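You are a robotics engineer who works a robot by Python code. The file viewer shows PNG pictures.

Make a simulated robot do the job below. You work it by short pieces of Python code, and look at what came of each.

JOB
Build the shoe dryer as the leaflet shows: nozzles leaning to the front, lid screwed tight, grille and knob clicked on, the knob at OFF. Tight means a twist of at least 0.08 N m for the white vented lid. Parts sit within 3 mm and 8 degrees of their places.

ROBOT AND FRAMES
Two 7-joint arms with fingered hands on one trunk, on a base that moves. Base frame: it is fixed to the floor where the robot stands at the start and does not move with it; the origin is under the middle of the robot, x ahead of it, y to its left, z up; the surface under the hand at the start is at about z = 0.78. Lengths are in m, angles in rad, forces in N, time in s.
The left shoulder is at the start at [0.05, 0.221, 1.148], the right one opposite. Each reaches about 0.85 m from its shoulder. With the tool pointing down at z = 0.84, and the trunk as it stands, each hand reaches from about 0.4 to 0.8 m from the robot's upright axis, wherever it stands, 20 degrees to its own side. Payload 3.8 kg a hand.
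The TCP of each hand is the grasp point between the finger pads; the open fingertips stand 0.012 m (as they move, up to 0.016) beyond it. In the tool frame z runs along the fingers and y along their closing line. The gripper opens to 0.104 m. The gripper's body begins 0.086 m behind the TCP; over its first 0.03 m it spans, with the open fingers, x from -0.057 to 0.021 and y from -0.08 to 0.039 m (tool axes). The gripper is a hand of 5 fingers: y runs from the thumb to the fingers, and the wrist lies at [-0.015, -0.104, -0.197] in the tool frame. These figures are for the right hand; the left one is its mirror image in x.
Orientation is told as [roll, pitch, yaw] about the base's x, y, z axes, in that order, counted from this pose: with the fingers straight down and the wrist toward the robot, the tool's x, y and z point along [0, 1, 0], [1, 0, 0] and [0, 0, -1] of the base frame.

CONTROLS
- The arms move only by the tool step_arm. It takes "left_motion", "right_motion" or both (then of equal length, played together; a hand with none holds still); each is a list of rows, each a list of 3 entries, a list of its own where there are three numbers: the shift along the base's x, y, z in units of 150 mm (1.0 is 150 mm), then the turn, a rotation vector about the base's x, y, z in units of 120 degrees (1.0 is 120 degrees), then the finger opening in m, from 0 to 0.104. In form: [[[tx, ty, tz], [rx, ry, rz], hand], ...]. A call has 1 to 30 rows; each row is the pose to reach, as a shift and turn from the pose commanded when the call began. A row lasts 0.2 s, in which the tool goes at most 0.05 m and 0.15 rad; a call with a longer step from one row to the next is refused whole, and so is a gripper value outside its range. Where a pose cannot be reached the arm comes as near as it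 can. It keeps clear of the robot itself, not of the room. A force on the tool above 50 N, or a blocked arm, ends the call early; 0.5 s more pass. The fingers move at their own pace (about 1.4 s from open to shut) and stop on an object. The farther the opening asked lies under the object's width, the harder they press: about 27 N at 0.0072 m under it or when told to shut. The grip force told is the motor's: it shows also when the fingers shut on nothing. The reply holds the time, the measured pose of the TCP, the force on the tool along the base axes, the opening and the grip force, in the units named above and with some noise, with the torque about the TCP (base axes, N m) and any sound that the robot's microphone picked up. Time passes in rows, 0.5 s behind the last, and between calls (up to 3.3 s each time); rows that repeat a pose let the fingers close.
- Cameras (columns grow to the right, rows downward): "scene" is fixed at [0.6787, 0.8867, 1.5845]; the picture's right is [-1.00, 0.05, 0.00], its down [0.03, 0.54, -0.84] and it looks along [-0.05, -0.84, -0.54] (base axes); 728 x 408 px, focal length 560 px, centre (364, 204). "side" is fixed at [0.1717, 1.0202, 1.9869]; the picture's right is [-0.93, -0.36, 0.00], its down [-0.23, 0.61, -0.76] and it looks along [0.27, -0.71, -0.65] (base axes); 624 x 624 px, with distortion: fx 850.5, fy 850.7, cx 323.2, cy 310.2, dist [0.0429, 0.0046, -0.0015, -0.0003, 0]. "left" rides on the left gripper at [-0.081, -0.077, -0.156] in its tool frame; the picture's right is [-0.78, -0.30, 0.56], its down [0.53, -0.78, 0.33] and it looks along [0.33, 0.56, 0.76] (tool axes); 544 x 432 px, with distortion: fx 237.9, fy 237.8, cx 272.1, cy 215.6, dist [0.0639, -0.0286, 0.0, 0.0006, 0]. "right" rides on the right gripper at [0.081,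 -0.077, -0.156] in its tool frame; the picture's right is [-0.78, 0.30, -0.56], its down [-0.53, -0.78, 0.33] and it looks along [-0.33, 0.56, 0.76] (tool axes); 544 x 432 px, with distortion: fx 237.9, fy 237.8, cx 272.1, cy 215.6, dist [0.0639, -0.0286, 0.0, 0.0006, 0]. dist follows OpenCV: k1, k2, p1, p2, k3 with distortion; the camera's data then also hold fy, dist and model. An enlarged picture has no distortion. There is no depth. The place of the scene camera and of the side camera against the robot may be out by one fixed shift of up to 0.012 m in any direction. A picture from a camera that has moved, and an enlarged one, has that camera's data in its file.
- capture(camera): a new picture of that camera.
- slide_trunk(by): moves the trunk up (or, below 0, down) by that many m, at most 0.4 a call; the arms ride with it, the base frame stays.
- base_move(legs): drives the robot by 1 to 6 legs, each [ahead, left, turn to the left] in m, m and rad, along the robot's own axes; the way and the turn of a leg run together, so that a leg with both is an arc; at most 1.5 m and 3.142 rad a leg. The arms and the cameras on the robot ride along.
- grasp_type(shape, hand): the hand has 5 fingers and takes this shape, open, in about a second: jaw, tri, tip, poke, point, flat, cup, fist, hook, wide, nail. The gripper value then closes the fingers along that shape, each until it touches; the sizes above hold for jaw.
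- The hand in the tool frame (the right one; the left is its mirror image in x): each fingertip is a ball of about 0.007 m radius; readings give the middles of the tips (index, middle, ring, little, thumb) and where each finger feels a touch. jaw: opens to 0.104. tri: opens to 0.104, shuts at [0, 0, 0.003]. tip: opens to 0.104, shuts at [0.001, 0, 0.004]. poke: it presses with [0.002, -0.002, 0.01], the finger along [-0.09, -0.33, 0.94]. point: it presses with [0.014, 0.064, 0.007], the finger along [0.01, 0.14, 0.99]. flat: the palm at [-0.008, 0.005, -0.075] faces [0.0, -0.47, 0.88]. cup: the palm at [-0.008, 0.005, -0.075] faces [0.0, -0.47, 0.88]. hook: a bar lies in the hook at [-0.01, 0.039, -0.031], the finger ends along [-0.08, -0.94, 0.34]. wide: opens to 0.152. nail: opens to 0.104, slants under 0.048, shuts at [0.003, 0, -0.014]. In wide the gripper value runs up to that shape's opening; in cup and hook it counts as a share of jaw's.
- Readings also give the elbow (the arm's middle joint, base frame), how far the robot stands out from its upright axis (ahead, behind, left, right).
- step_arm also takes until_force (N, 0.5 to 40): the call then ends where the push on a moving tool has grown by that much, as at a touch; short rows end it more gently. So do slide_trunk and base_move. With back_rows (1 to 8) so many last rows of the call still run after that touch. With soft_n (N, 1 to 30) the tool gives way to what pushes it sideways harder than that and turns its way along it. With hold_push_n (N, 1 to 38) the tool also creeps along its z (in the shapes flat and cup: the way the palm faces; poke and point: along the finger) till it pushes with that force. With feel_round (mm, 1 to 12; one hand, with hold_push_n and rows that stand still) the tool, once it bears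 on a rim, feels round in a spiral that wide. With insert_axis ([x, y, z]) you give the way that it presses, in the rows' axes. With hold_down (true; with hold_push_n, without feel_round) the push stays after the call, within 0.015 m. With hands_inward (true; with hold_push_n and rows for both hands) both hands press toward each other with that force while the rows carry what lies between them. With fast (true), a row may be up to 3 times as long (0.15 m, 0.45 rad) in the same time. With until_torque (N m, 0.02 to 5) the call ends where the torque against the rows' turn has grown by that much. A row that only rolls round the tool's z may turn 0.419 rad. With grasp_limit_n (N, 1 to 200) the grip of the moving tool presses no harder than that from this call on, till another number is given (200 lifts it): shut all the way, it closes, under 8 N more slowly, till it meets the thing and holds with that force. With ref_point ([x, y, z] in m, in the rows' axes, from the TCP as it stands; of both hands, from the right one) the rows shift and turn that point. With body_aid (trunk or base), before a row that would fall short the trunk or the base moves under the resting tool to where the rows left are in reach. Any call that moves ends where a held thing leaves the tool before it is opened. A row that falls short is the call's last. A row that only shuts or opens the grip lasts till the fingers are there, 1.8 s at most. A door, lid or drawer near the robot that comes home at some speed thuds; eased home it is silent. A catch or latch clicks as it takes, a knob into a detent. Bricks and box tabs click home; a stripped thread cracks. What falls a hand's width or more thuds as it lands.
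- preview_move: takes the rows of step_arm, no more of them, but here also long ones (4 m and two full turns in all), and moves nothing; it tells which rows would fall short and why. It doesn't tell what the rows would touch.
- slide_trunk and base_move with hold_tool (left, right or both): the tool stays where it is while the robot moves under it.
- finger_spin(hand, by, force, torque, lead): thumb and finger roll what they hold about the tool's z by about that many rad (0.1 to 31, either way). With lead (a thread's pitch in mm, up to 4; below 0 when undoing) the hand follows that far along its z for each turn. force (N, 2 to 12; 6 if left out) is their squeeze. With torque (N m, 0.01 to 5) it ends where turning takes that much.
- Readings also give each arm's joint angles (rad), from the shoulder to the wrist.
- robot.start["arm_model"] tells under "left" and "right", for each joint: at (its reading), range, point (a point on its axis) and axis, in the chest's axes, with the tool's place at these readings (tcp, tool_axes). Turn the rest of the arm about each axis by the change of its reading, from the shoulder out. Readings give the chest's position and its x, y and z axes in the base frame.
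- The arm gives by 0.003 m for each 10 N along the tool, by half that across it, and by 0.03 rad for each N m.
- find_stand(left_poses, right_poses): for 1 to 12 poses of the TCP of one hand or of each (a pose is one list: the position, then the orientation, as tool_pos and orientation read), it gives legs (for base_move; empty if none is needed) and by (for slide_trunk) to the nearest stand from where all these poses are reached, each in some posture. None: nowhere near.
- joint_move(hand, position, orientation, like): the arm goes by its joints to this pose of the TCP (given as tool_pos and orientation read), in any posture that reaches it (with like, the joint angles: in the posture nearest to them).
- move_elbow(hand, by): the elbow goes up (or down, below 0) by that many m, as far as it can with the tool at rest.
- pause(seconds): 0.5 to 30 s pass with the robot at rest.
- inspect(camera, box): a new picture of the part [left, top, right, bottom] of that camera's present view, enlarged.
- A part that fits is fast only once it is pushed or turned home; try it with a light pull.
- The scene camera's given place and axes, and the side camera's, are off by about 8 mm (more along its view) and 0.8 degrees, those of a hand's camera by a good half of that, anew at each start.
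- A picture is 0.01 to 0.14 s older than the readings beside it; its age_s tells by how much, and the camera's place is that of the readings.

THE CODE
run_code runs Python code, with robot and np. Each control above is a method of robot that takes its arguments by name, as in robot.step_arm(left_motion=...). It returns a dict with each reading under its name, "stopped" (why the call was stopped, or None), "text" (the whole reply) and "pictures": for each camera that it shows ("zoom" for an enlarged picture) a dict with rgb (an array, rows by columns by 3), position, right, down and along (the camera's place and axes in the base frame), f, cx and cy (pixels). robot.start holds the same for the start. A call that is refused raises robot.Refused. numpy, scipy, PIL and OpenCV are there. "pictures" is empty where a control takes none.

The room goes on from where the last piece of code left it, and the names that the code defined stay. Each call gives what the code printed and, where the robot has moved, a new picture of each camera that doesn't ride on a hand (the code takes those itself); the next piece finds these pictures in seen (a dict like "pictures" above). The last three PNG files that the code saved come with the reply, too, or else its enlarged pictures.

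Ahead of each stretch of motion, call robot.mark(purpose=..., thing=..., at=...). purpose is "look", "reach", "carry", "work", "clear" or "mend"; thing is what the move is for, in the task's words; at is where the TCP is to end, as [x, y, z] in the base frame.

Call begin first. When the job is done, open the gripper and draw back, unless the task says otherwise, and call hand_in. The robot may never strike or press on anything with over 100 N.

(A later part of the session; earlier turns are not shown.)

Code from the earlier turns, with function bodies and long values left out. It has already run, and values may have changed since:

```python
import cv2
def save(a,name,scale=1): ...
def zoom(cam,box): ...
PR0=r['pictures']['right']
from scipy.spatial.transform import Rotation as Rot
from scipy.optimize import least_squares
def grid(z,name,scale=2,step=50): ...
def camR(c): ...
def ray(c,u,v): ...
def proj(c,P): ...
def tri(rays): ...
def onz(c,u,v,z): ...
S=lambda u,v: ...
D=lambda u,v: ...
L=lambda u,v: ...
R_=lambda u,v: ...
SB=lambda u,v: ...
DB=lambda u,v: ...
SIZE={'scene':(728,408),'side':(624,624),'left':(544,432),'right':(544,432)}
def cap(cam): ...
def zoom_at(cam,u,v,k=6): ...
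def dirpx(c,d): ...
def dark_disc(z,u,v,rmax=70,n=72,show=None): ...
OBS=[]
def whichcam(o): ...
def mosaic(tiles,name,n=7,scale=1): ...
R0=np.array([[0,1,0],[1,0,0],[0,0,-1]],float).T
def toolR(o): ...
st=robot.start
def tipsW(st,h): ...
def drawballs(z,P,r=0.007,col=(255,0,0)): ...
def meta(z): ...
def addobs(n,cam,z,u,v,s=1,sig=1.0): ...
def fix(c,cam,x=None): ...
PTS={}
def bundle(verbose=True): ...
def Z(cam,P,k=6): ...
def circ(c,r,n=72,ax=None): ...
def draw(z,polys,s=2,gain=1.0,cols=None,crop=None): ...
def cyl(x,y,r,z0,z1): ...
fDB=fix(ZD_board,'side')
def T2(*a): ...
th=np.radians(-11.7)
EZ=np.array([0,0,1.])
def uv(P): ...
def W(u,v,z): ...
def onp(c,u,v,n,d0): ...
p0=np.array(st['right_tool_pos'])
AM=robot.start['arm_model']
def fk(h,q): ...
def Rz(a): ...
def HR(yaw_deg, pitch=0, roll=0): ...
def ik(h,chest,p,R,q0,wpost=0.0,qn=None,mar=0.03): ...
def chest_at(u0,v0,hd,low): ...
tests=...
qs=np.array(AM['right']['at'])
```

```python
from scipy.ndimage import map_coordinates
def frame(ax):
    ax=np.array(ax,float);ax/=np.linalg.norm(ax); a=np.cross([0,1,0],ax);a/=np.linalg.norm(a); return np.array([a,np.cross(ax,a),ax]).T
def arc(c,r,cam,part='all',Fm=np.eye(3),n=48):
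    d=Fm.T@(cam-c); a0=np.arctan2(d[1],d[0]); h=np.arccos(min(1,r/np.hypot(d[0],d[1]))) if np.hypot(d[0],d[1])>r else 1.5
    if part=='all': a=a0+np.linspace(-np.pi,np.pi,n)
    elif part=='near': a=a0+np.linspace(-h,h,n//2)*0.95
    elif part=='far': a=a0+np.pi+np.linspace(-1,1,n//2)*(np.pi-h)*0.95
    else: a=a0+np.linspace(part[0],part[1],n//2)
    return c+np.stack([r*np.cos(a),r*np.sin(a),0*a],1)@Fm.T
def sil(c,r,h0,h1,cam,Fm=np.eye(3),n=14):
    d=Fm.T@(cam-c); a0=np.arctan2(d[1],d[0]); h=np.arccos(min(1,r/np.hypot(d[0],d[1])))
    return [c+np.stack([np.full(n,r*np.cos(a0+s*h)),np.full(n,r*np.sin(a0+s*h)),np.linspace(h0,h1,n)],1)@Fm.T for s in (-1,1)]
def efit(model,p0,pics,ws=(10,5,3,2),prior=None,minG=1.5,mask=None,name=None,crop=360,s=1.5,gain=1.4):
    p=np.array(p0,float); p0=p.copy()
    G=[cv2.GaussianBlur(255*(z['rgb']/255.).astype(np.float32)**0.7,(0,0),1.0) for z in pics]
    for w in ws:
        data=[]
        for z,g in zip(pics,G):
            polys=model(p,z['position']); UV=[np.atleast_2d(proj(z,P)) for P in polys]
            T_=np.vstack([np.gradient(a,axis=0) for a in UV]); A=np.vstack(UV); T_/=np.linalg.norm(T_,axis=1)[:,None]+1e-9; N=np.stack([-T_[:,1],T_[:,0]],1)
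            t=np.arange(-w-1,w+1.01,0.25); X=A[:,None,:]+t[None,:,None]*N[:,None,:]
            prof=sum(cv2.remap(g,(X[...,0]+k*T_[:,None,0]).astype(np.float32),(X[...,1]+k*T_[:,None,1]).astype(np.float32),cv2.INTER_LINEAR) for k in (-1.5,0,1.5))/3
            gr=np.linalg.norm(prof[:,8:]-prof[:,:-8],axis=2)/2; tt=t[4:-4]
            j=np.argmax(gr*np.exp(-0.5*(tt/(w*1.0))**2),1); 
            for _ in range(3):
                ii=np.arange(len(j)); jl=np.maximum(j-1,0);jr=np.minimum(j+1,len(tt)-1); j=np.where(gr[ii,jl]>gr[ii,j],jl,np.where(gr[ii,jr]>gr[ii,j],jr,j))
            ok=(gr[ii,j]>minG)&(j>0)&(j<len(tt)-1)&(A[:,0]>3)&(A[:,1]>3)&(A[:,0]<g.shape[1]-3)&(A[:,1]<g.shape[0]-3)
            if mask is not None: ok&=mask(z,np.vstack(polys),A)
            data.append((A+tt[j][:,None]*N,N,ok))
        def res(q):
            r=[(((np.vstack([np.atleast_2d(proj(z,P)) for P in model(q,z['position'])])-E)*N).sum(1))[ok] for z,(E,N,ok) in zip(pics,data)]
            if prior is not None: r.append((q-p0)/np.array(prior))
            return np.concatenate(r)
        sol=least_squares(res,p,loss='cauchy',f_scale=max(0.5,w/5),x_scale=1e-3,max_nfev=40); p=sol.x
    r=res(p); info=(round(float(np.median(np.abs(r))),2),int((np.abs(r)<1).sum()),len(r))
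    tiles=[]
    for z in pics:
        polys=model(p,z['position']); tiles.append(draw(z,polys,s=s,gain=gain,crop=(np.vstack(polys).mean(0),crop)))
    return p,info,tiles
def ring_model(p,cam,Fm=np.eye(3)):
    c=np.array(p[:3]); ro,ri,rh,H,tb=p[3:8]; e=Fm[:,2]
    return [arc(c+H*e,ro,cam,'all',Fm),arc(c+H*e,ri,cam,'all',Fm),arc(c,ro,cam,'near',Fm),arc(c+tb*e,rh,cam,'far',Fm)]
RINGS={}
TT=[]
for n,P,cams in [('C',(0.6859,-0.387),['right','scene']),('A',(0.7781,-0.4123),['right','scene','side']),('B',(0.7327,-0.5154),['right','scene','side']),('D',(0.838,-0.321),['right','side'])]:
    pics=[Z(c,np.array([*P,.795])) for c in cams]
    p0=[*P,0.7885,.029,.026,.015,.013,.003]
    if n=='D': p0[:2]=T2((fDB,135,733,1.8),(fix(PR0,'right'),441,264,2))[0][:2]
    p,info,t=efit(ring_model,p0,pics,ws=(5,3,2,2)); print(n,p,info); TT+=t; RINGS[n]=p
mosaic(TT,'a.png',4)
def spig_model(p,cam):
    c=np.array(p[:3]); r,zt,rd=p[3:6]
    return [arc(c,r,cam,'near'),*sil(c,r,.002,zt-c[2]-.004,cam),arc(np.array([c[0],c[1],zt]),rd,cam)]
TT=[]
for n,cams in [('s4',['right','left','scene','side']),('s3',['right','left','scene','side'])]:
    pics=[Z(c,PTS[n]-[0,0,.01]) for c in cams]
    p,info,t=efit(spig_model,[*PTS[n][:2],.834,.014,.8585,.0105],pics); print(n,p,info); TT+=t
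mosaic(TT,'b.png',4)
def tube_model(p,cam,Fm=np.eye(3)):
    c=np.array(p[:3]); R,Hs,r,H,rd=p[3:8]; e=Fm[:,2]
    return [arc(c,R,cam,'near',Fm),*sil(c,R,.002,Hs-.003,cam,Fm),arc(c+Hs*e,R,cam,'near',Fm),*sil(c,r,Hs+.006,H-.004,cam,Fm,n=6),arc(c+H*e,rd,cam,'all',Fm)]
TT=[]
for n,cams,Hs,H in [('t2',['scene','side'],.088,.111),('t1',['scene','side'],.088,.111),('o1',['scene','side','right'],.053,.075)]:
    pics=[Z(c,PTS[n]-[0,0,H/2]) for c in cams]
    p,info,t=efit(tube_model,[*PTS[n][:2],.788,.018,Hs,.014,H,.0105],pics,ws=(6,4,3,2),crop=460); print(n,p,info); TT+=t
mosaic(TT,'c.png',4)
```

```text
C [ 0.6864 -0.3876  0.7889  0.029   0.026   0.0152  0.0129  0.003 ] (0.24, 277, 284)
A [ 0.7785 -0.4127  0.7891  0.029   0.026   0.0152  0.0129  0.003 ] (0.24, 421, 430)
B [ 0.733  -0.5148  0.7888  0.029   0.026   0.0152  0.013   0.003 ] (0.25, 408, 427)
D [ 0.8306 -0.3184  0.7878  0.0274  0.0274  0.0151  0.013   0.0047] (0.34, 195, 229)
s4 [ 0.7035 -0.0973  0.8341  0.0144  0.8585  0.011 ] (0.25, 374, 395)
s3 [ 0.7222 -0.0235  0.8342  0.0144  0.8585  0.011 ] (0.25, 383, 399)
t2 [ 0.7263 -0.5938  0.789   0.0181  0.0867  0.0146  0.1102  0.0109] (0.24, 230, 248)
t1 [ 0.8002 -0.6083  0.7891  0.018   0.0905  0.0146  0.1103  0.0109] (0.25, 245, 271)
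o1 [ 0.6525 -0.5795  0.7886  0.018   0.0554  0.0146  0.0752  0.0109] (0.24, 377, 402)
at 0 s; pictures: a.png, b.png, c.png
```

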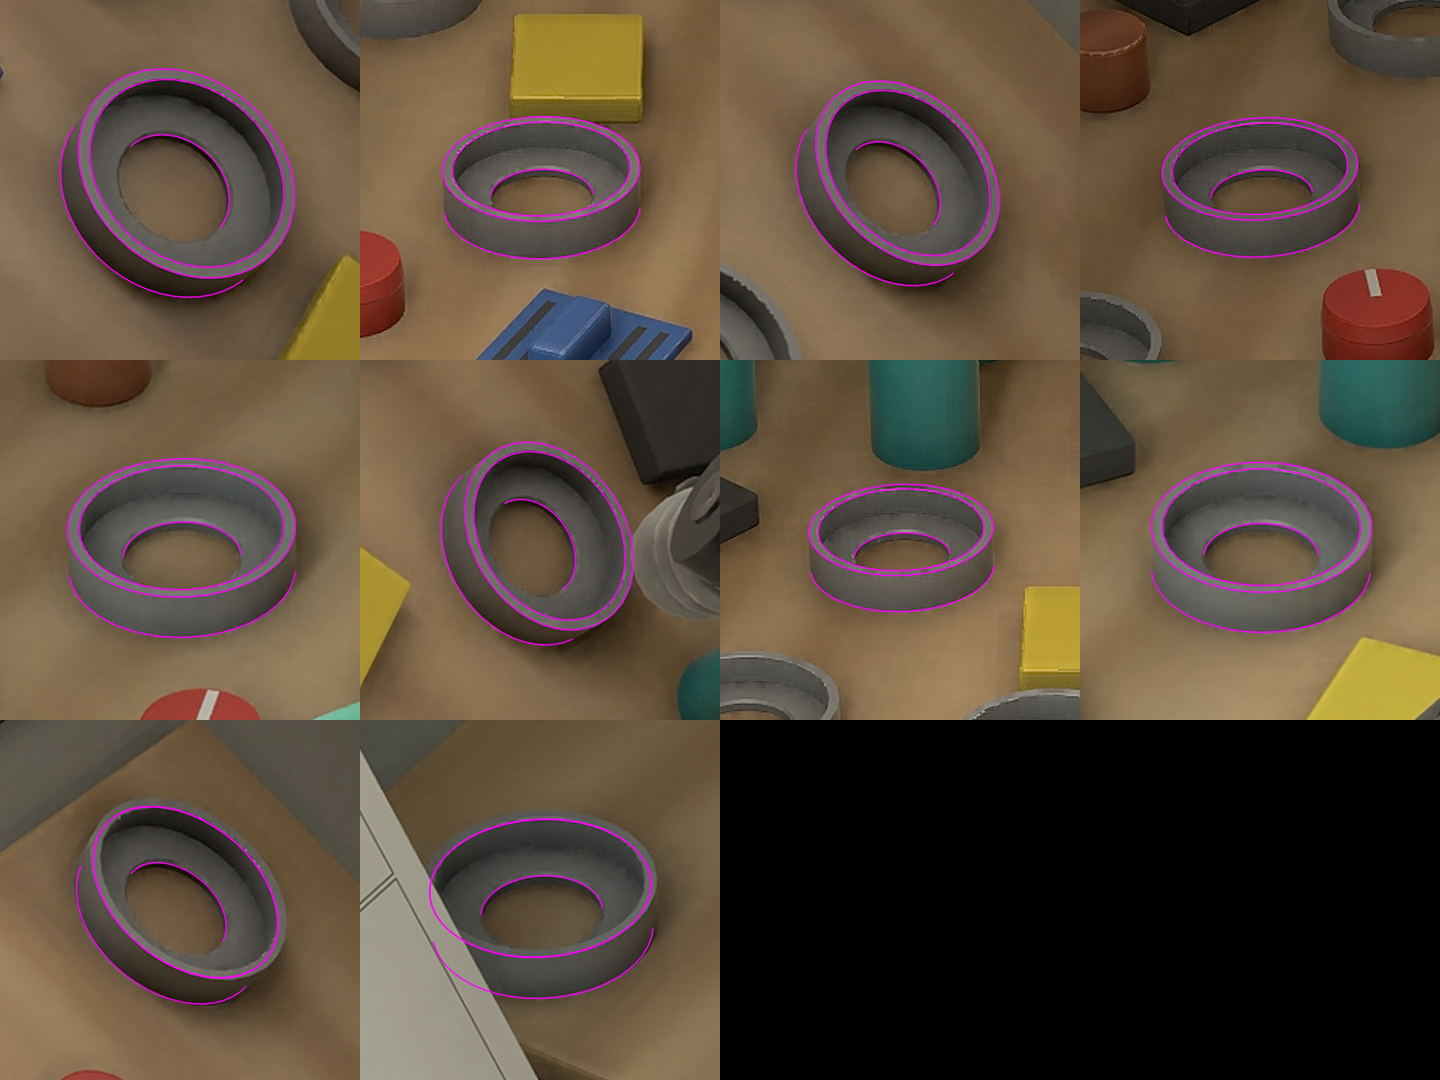

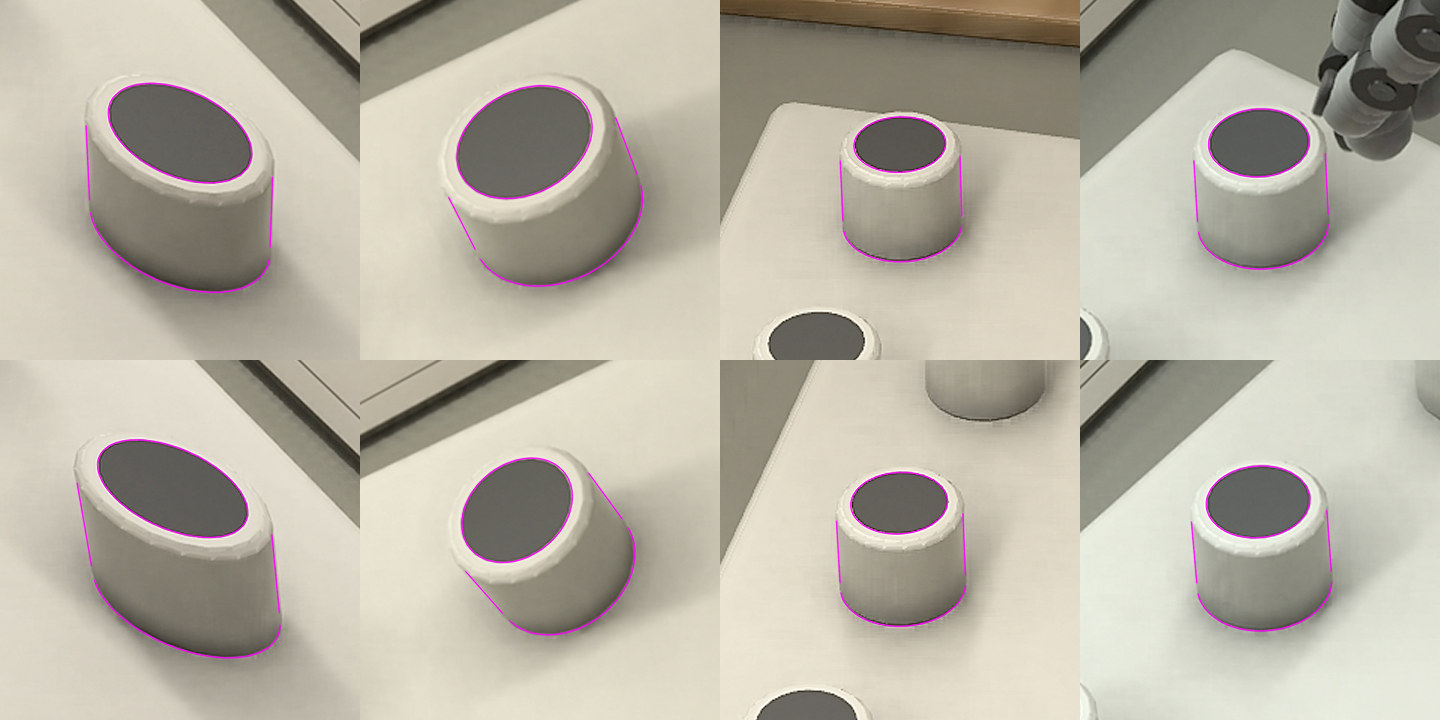

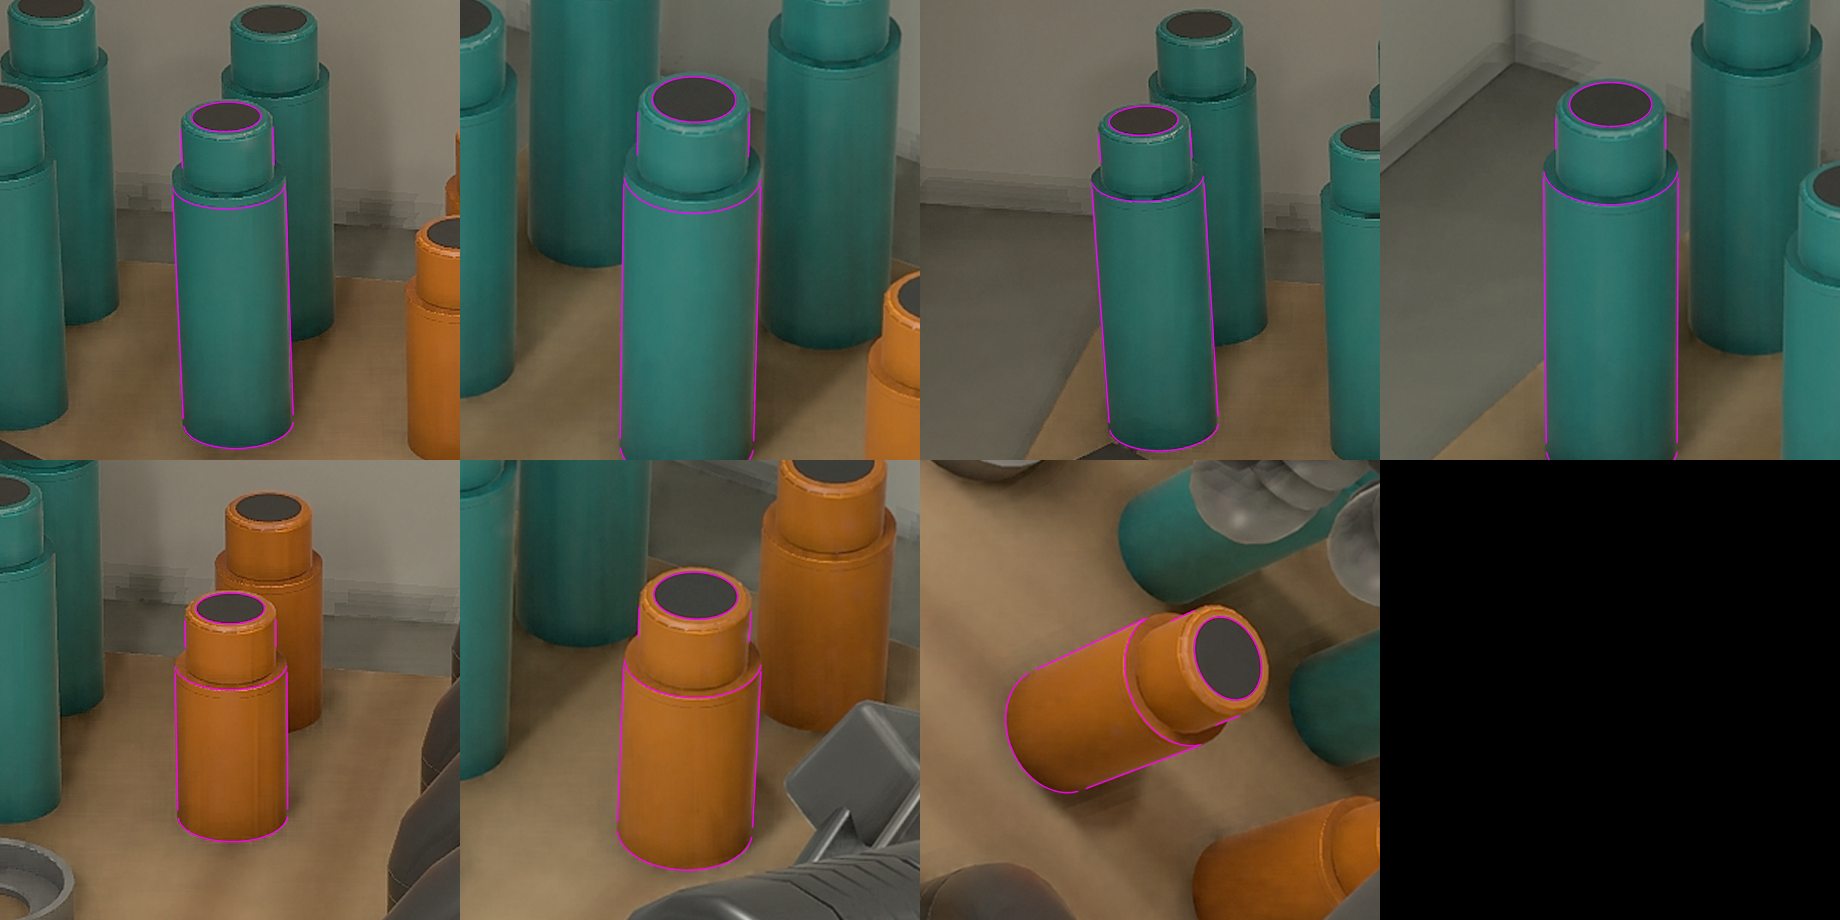

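```python
RD=[.029,.026,.0152,.013,.003]; ZB=0.7888; ZU=0.8342
p,info,t=efit(lambda p,c:ring_model([*p,*RD],c),[.831,-.3185,ZB],[Z(c,np.array([.831,-.3185,.795])) for c in ['right','side']],ws=(5,3,2)); print('D',p,info); RINGS['D']=np.array([*p,*RD])
TT=t
def cyl_model(p,cam,Fm=np.eye(3)):
    c=np.array(p[:3]); r,H=p[3:5]
    return [arc(c,r,cam,'near',Fm),*sil(c,r,.001,H-.002,cam,Fm,n=6),arc(c+H*Fm[:,2],r,cam,'all',Fm)]
PART={}
for n,p0,cams in [('knob',[.7417,-.3345,ZB,.016,.017],['right','scene','side']),('cart',[.8294,-.4794,ZB,.014,.022],['right','scene','side'])]:
    p,info,t=efit(cyl_model,p0,[Z(c,np.array(p0[:3])+[0,0,.01]) for c in cams],ws=(6,4,3,2)); print(n,p,info); TT+=t; PART[n]=p
def lid_model(p,cam,Fm=np.eye(3)):
    c=np.array(p[:3]); r,H1,r2,H=p[3:7]
    return [arc(c,r,cam,'near',Fm),*sil(c,r,.001,H1-.002,cam,Fm,n=6),arc(c+H1*Fm[:,2],r,cam,'near',Fm),arc(c+H*Fm[:,2],r2,cam,'all',Fm)]
p0=[.5982,-.3363,ZB,.021,.024,.02,.028]
p,info,t=efit(lid_model,p0,[Z(c,np.array(p0[:3])+[0,0,.01]) for c in ['right','scene']],ws=(6,4,3,2)); print('lid',p,info); TT+=t; PART['lid']=p
def well_model(p,cam):
    c=np.array(p[:3]); ro,ri,H=p[3:6]
    return [arc(c,ro,cam,'near'),arc(c+H*EZ,ro,cam),arc(c+H*EZ,ri,cam)]
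p0=[.6246,.0293,ZU,.018,.015,.011]
p,info,t=efit(well_model,p0,[Z(c,np.array(p0[:3])+[0,0,.005]) for c in ['left','scene','side']],ws=(6,4,3,2)); print('well',p,info); TT+=t; PART['well']=p
p0=[.5974,-.0563,ZU,.003,.0095]
p,info,t=efit(cyl_model,p0,[Z(c,np.array(p0[:3])+[0,0,.005]) for c in ['left','scene','side','right']],ws=(4,3,2),crop=120); print('shaft',p,info); TT+=[cv2.resize(a,(360,360)) for a in t]; PART['shaft']=p
mosaic(TT,'a.png',5)
NP=[W(*(uv(PTS['o1'])[:2]+[-.075,.15-.075*i]),ZB) for i in range(4)]
NPICS=[[Z(c,NP[i]+[-.01,0,.045]) for c in ['right','scene']] for i in range(4)]
mosaic([draw(z,cyl(*NP[i][:2],.018,ZB,ZB+.025),s=1.2,gain=2,crop=(NP[i]+[-.01,0,.045],460)) for j in range(2) for i in range(4) for z in [NPICS[i][j]]],'b.png',4)
print(NP)
```

```text
D [ 0.8309 -0.3185  0.7893] (0.25, 267, 273)
knob [ 0.7419 -0.3347  0.7884  0.0152  0.0176] (0.46, 180, 228)
cart [ 0.8301 -0.4806  0.7897  0.0138  0.0208] (0.25, 236, 246)
lid [ 0.5982 -0.3363  0.7896  0.0218  0.0224  0.0198  0.0275] (0.4, 163, 197)
well [0.6248 0.0299 0.8339 0.0179 0.0147 0.0119] (0.46, 243, 335)
shaft [ 0.5971 -0.0561  0.8343  0.0029  0.0087] (0.42, 274, 325)
[array([ 0.6095, -0.4175,  0.7888]), array([ 0.5943, -0.4909,  0.7888]), array([ 0.5791, -0.5644,  0.7888]), array([ 0.5639, -0.6378,  0.7888])]
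at 0 s; pictures: a.png, b.png
```

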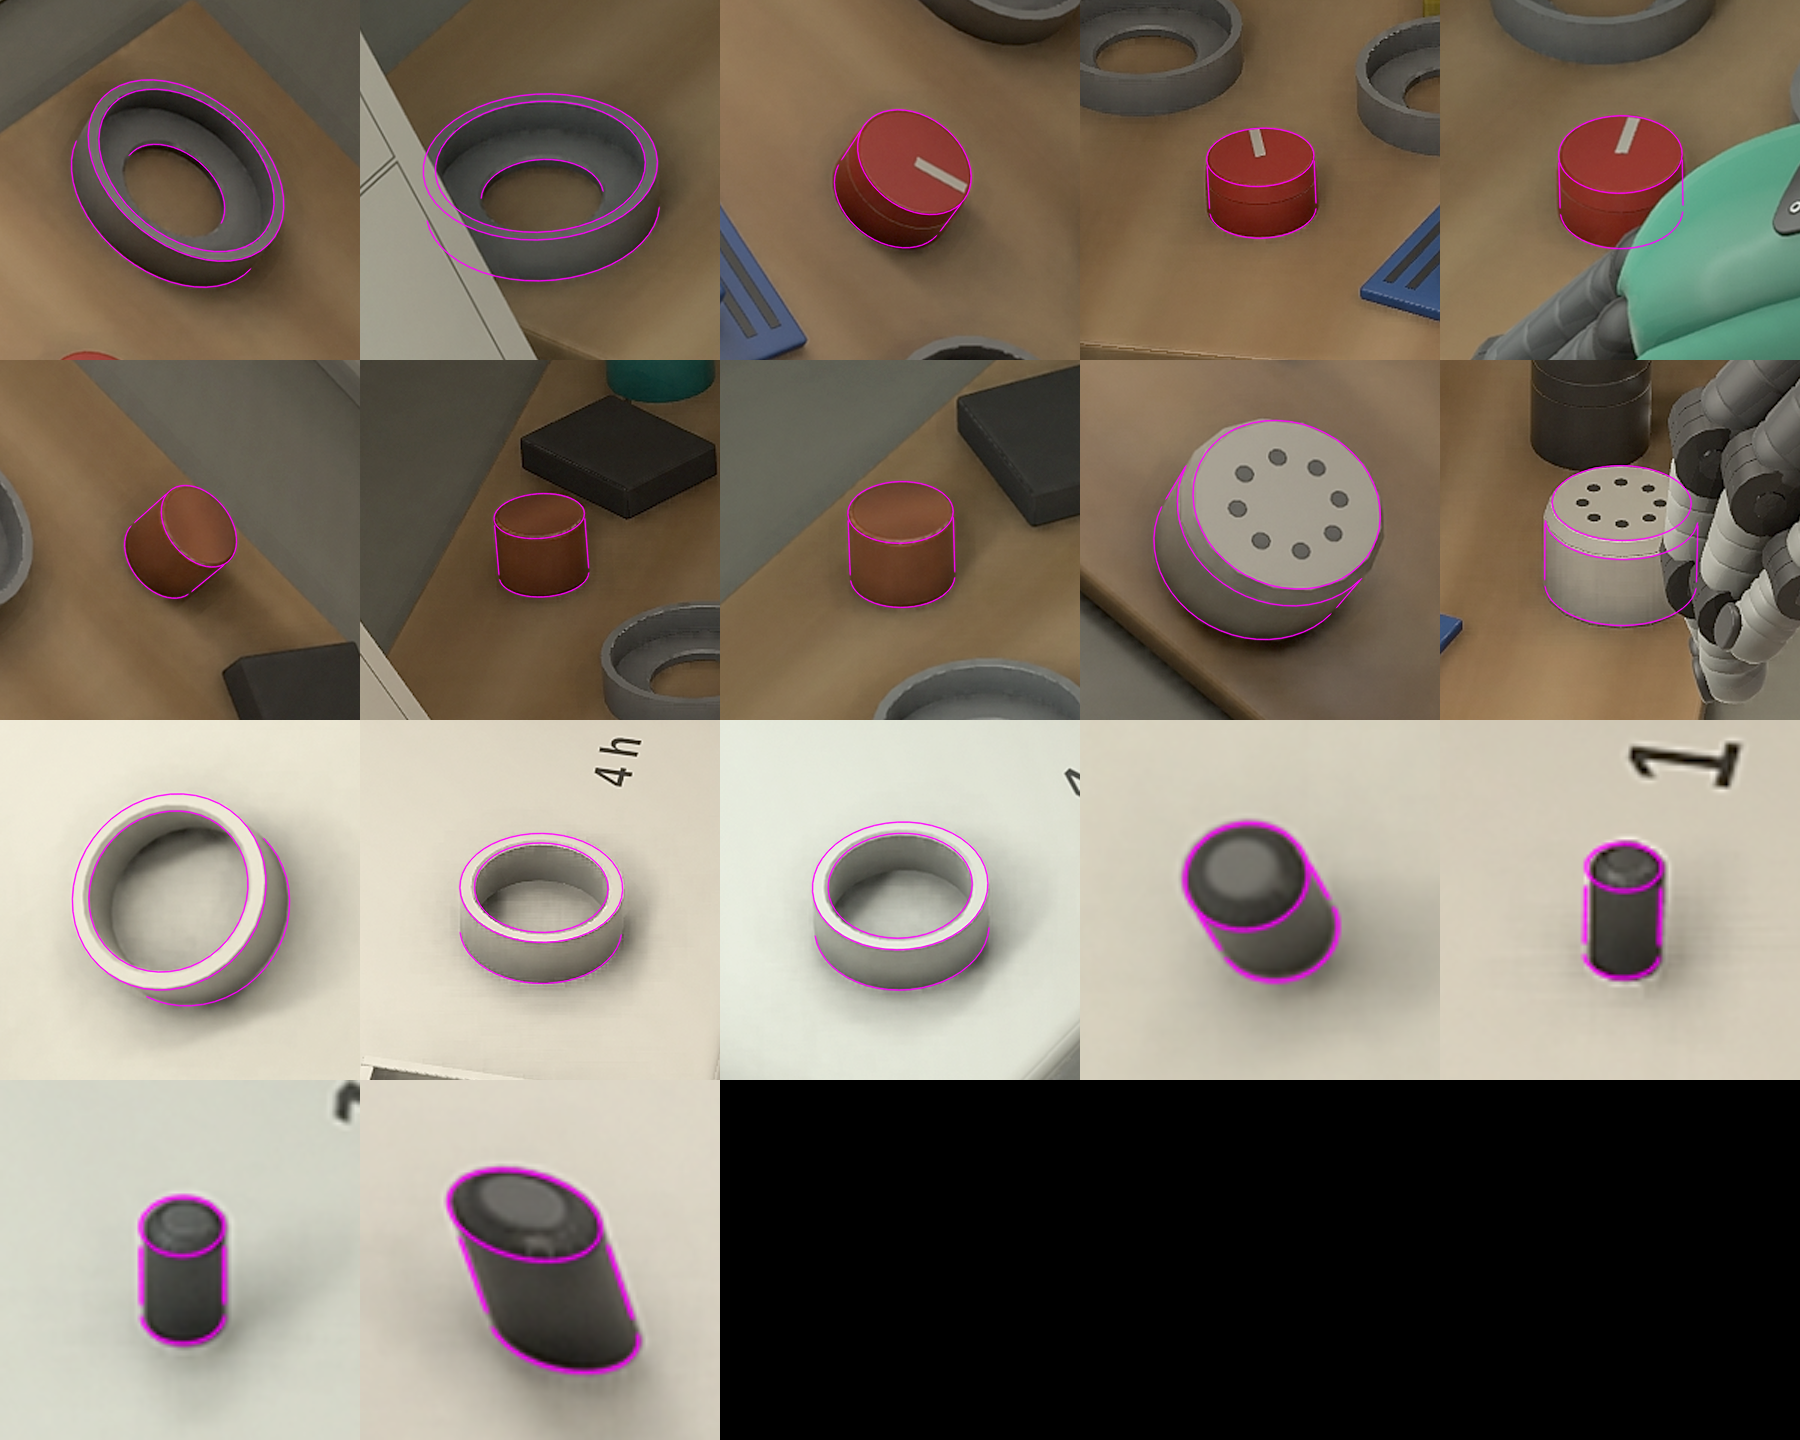

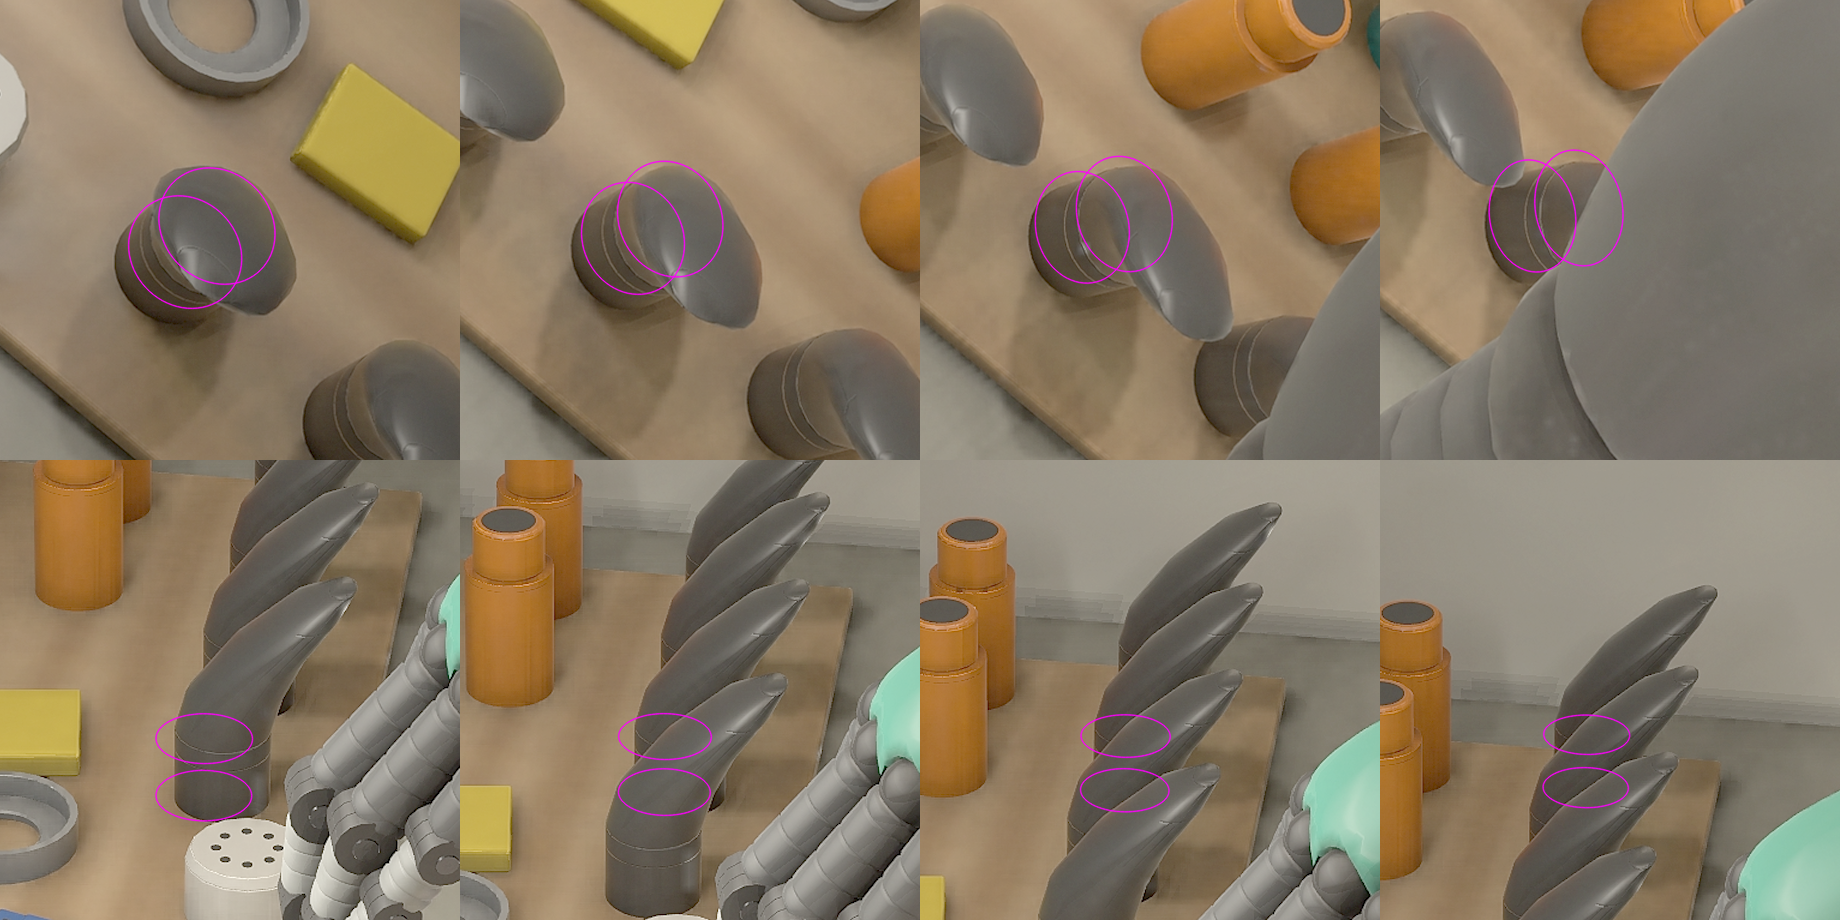

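```python
LAST=dict(st)
def show(r,h='right',extra=True):
    global LAST
    LAST={k:v for k,v in r.items() if k!='pictures'}
    print('t',r['time'],'stop',r['stopped'],'| pos',r[h+'_tool_pos'],'uv',uv(r[h+'_tool_pos']),'ori',r[h+'_orientation'],'F',r[h+'_ft_force'],'T',r[h+'_torque'],'open',r[h+'_opening'],'grip',r[h+'_finger_force'],'elbow uv',uv(r[h+'_elbow']),'q',r[h+'_joint angles'])
    known=('time','left_','right_','trunk travel','robot x','stands out','chest ')
    for l in r['text'].split('\n'):
        if not l.startswith(known) or 'touch' in l or 'mean' in l: print('   >',l)
tgt=W(0.055,-0.135,0)[:2]; a=np.radians(40)+th
d=Rz(-a/2)[:2,:2]@tgt/(np.sin(a/2)/(a/2)); print(d,a)
robot.mark(purpose='reach',thing='grey ring',at=[0.6864,-0.3876,0.80])
r=robot.base_move(legs=[[float(d[0]),float(d[1]),float(a)]]); print(r['text']); show(r)
```

```text
[-0.0095 -0.147 ] 0.4939281783143953
time: 2.2
left_tool_pos: [0.4851, 0.1479, 1.0349]
left_orientation: [0.002, -0.002, 0.497]
left_ft_force: [-0.4, -0.6, -0.1]
left_torque: [0.0, -0.01, 0.0]
left_opening: 0.1039
left_finger_force: 0.0
left_shape: jaw
left_fingertips: [[-0.0065, 0.0582, 0.0026], [0.0102, 0.0596, 0.0045], [0.0274, 0.0596, -0.0007], [0.043, 0.0569, -0.0191], [0.0005, -0.0591, 0.0025]]
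left_joint angles: [1.019, 0.002, -0.501, 1.808, 0.124, -2.011, 0.541]
left_elbow: [0.1818, 0.1798, 0.9821]
right_tool_pos: [0.6159, -0.2961, 1.109]
right_orientation: [0.001, 0.0, 0.495]
right_ft_force: [-0.5, 0.5, -0.1]
right_torque: [0.02, -0.04, 0.04]
right_opening: 0.1037
right_finger_force: 0.2
right_shape: jaw
right_fingertips: [[0.006, 0.0582, 0.0031], [-0.0111, 0.0584, 0.0042], [-0.0288, 0.0586, 0.0003], [-0.0427, 0.0568, -0.0187], [-0.0003, -0.0592, 0.0031]]
right_joint angles: [0.733, 0.962, 0.278, 1.976, 1.054, -1.965, 0.195]
right_elbow: [0.3893, -0.4719, 1.0301]
trunk travel left (down, up): [-0.226, 0.231]
robot x, y, heading: [0.0241, -0.1402, 0.491]
stands out: [0.618, 0.355, 0.362, 0.538]
chest position: [0.0358, -0.1364, 1.1533]
chest axes: [[0.8708, 0.4712, -0.1401], [-0.4758, 0.8795, 0.0007], [0.1235, 0.066, 0.9901]]
t 2.2 stop None | pos [0.6159, -0.2961, 1.109] uv [ 0.6631 -0.1651  1.109 ] ori [0.001, 0.0, 0.495] F [-0.5, 0.5, -0.1] T [0.02, -0.04, 0.04] open 0.1037 grip 0.2 elbow uv [ 0.4769 -0.3832  1.0301] q [0.733, 0.962, 0.278, 1.976, 1.054, -1.965, 0.195]
at 2 s; pictures: scene, side
```

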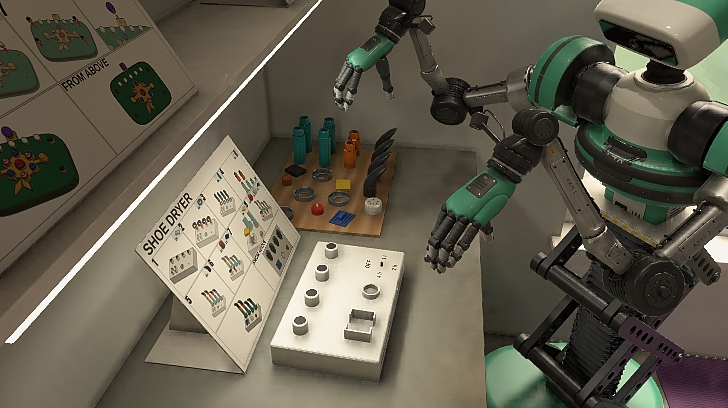

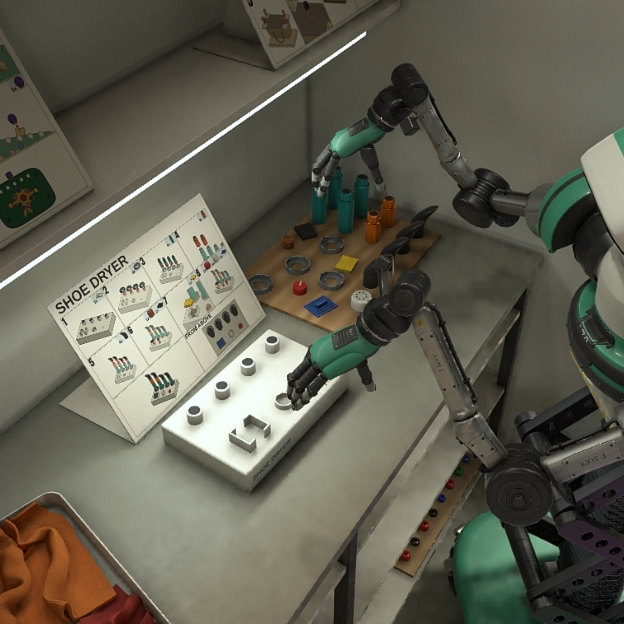

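```python
def calib_obs(cam,names,tol=40,verbose=True):
    c=fix(cap(cam),cam); n_ok=0
    for n in names:
        P=PTS[n]; q=(P-c['position'])@camR(c)
        if q[2]<0.05 or np.hypot(q[0],q[1])/q[2]>1.35: continue
        u,v=proj(c,P); Wd,Hd=SIZE[cam]
        if not(12<u<Wd-12 and 12<v<Hd-12): continue
        z=zoom_at(cam,u,v); f=fix(z,cam); uu,vv=proj(f,P)
        E=cv2.fitEllipse(proj(f,circ(P,.011)).astype(np.float32))
        try: e,pts,s=dark_disc(z,uu,vv,rmax=max(E[1])*0.5+40)
        except Exception: continue
        if s>0.45 or len(pts)<60 or abs(max(e[1])/max(E[1])-1)>.06 or abs(min(e[1])/min(E[1])-1)>.08 or np.hypot(e[0][0]-uu,e[0][1]-vv)>tol: continue
        m=np.array(e[0])-(np.array(E[0])-[uu,vv])
        OBS.append(dict(n=n,cam=cam,c=meta(z),uv=m,t=LAST['time'])); n_ok+=1
        if verbose: print(cam,n,'off px',np.round(m-[uu,vv],1),'mm',np.round((m-[uu,vv])*q[2]/z['f']*1000,2))
    return n_ok
DISCS=['s1','s2','s3','s4','t1','t2','t3','t4','o1','o2']
def camrel(h):
    c=cap(h); Rt=toolR(LAST[h+'_orientation']); return Rt.T@(c['position']-LAST[h+'_tool_pos']),Rt.T@camR(c)
for h in ('right','left'):
    calib_obs(h,DISCS); print(h,camrel(h))
r=robot.slide_trunk(by=-0.10); print(r['text']); show(r)
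for h in ('right','left'):
    calib_obs(h,DISCS); print(h,camrel(h))
save(np.hstack([cap('left')['rgb'],cap('right')['rgb']]),'a.png',1.5)
```

```text
right s1 off px [ 1.7 -1.7] mm [ 0.53 -0.53]
right s2 off px [ 1.5 -1.7] mm [ 0.45 -0.53]
right s3 off px [ 1.1 -2.5] mm [ 0.32 -0.77]
right s4 off px [ 0.5 -2.9] mm [ 0.15 -0.86]
right t1 off px [-7.2 -7.7] mm [-2.34 -2.51]
right t2 off px [-7.1 -8.6] mm [-2.08 -2.52]
right t3 off px [-8.6 -9.1] mm [-2.74 -2.89]
right (array([ 0.0822, -0.0752, -0.1532]), array([[-0.7764, -0.5356, -0.3323],
       [ 0.2976, -0.7762,  0.5558],
       [-0.5556,  0.3326,  0.762 ]]))
left s1 off px [-5.2  1.5] mm [-1.44  0.41]
left s2 off px [-6.6  1.4] mm [-1.61  0.33]
left s3 off px [-8.7  1.8] mm [-1.83  0.38]
left (array([-0.08  , -0.0773, -0.1569]), array([[-0.7769,  0.5348,  0.3323],
       [-0.298 , -0.7773,  0.5541],
       [ 0.5546,  0.3314,  0.7632]]))
time: 4.0
left_tool_pos: [0.4844, 0.1478, 0.9355]
left_orientation: [-0.001, -0.001, 0.498]
left_ft_force: [-0.4, -0.2, 0.3]
left_torque: [0.03, -0.02, 0.02]
left_opening: 0.1039
left_finger_force: 0.0
left_shape: jaw
left_fingertips: [[-0.0065, 0.0582, 0.0026], [0.0102, 0.0596, 0.0045], [0.0274, 0.0596, -0.0007], [0.043, 0.0569, -0.0191], [0.0005, -0.0591, 0.0025]]
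left_joint angles: [1.388, 0.307, -0.773, 1.944, 0.59, -2.014, 0.944]
left_elbow: [0.1988, 0.2815, 0.9227]
right_tool_pos: [0.6155, -0.2964, 1.0094]
right_orientation: [-0.002, -0.004, 0.497]
right_ft_force: [0.1, 0.1, -0.8]
right_torque: [0.04, -0.01, -0.03]
right_opening: 0.1037
right_finger_force: 0.0
right_shape: jaw
right_fingertips: [[0.006, 0.0582, 0.0031], [-0.0111, 0.0584, 0.0042], [-0.0288, 0.0586, 0.0003], [-0.0427, 0.0568, -0.0187], [-0.0003, -0.0592, 0.0031]]
right_joint angles: [0.723, 1.098, 0.443, 2.065, 1.232, -1.953, 0.271]
right_elbow: [0.402, -0.4908, 0.9341]
trunk travel left (down, up): [-0.126, 0.331]
robot x, y, heading: [0.024, -0.14, 0.491]
stands out: [0.617, 0.355, 0.362, 0.558]
chest position: [0.072, -0.1172, 1.0446]
chest axes: [[0.8442, 0.4563, -0.2812], [-0.4755, 0.8797, 0.0], [0.2474, 0.1337, 0.9596]]
t 4.0 stop None | pos [0.6155, -0.2964, 1.0094] uv [ 0.6628 -0.1654  1.0094] ori [-0.002, -0.004, 0.497] F [0.1, 0.1, -0.8] T [0.04, -0.01, -0.03] open 0.1037 grip 0.0 elbow uv [ 0.4932 -0.3991  0.9341] q [0.723, 1.098, 0.443, 2.065, 1.232, -1.953, 0.271]
right s2 off px [-3.5 -0.8] mm [-0.88 -0.2 ]
right s3 off px [-3.5 -0.7] mm [-0.87 -0.18]
right s4 off px [-3.9 -0.3] mm [-0.95 -0.08]
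right t2 off px [-6.8 -2.4] mm [-1.64 -0.58]
right t3 off px [-6.8 -3.1] mm [-1.84 -0.84]
right (array([ 0.0834, -0.0765, -0.156 ]), array([[-0.7763, -0.5342, -0.3346],
       [ 0.2965, -0.778 ,  0.5539],
       [-0.5562,  0.3308,  0.7624]]))
left s1 off px [2.2 6.8] mm [0.5  1.56]
left s2 off px [1.5 8.3] mm [0.29 1.61]
left s3 off px [-1.2  9.9] mm [-0.2   1.68]
left (array([-0.0819, -0.0782, -0.1571]), array([[-0.7758,  0.5354,  0.3338],
       [-0.2969, -0.7766,  0.5556],
       [ 0.5567,  0.332 ,  0.7615]]))
at 4 s; pictures: scene, side, a.png
```

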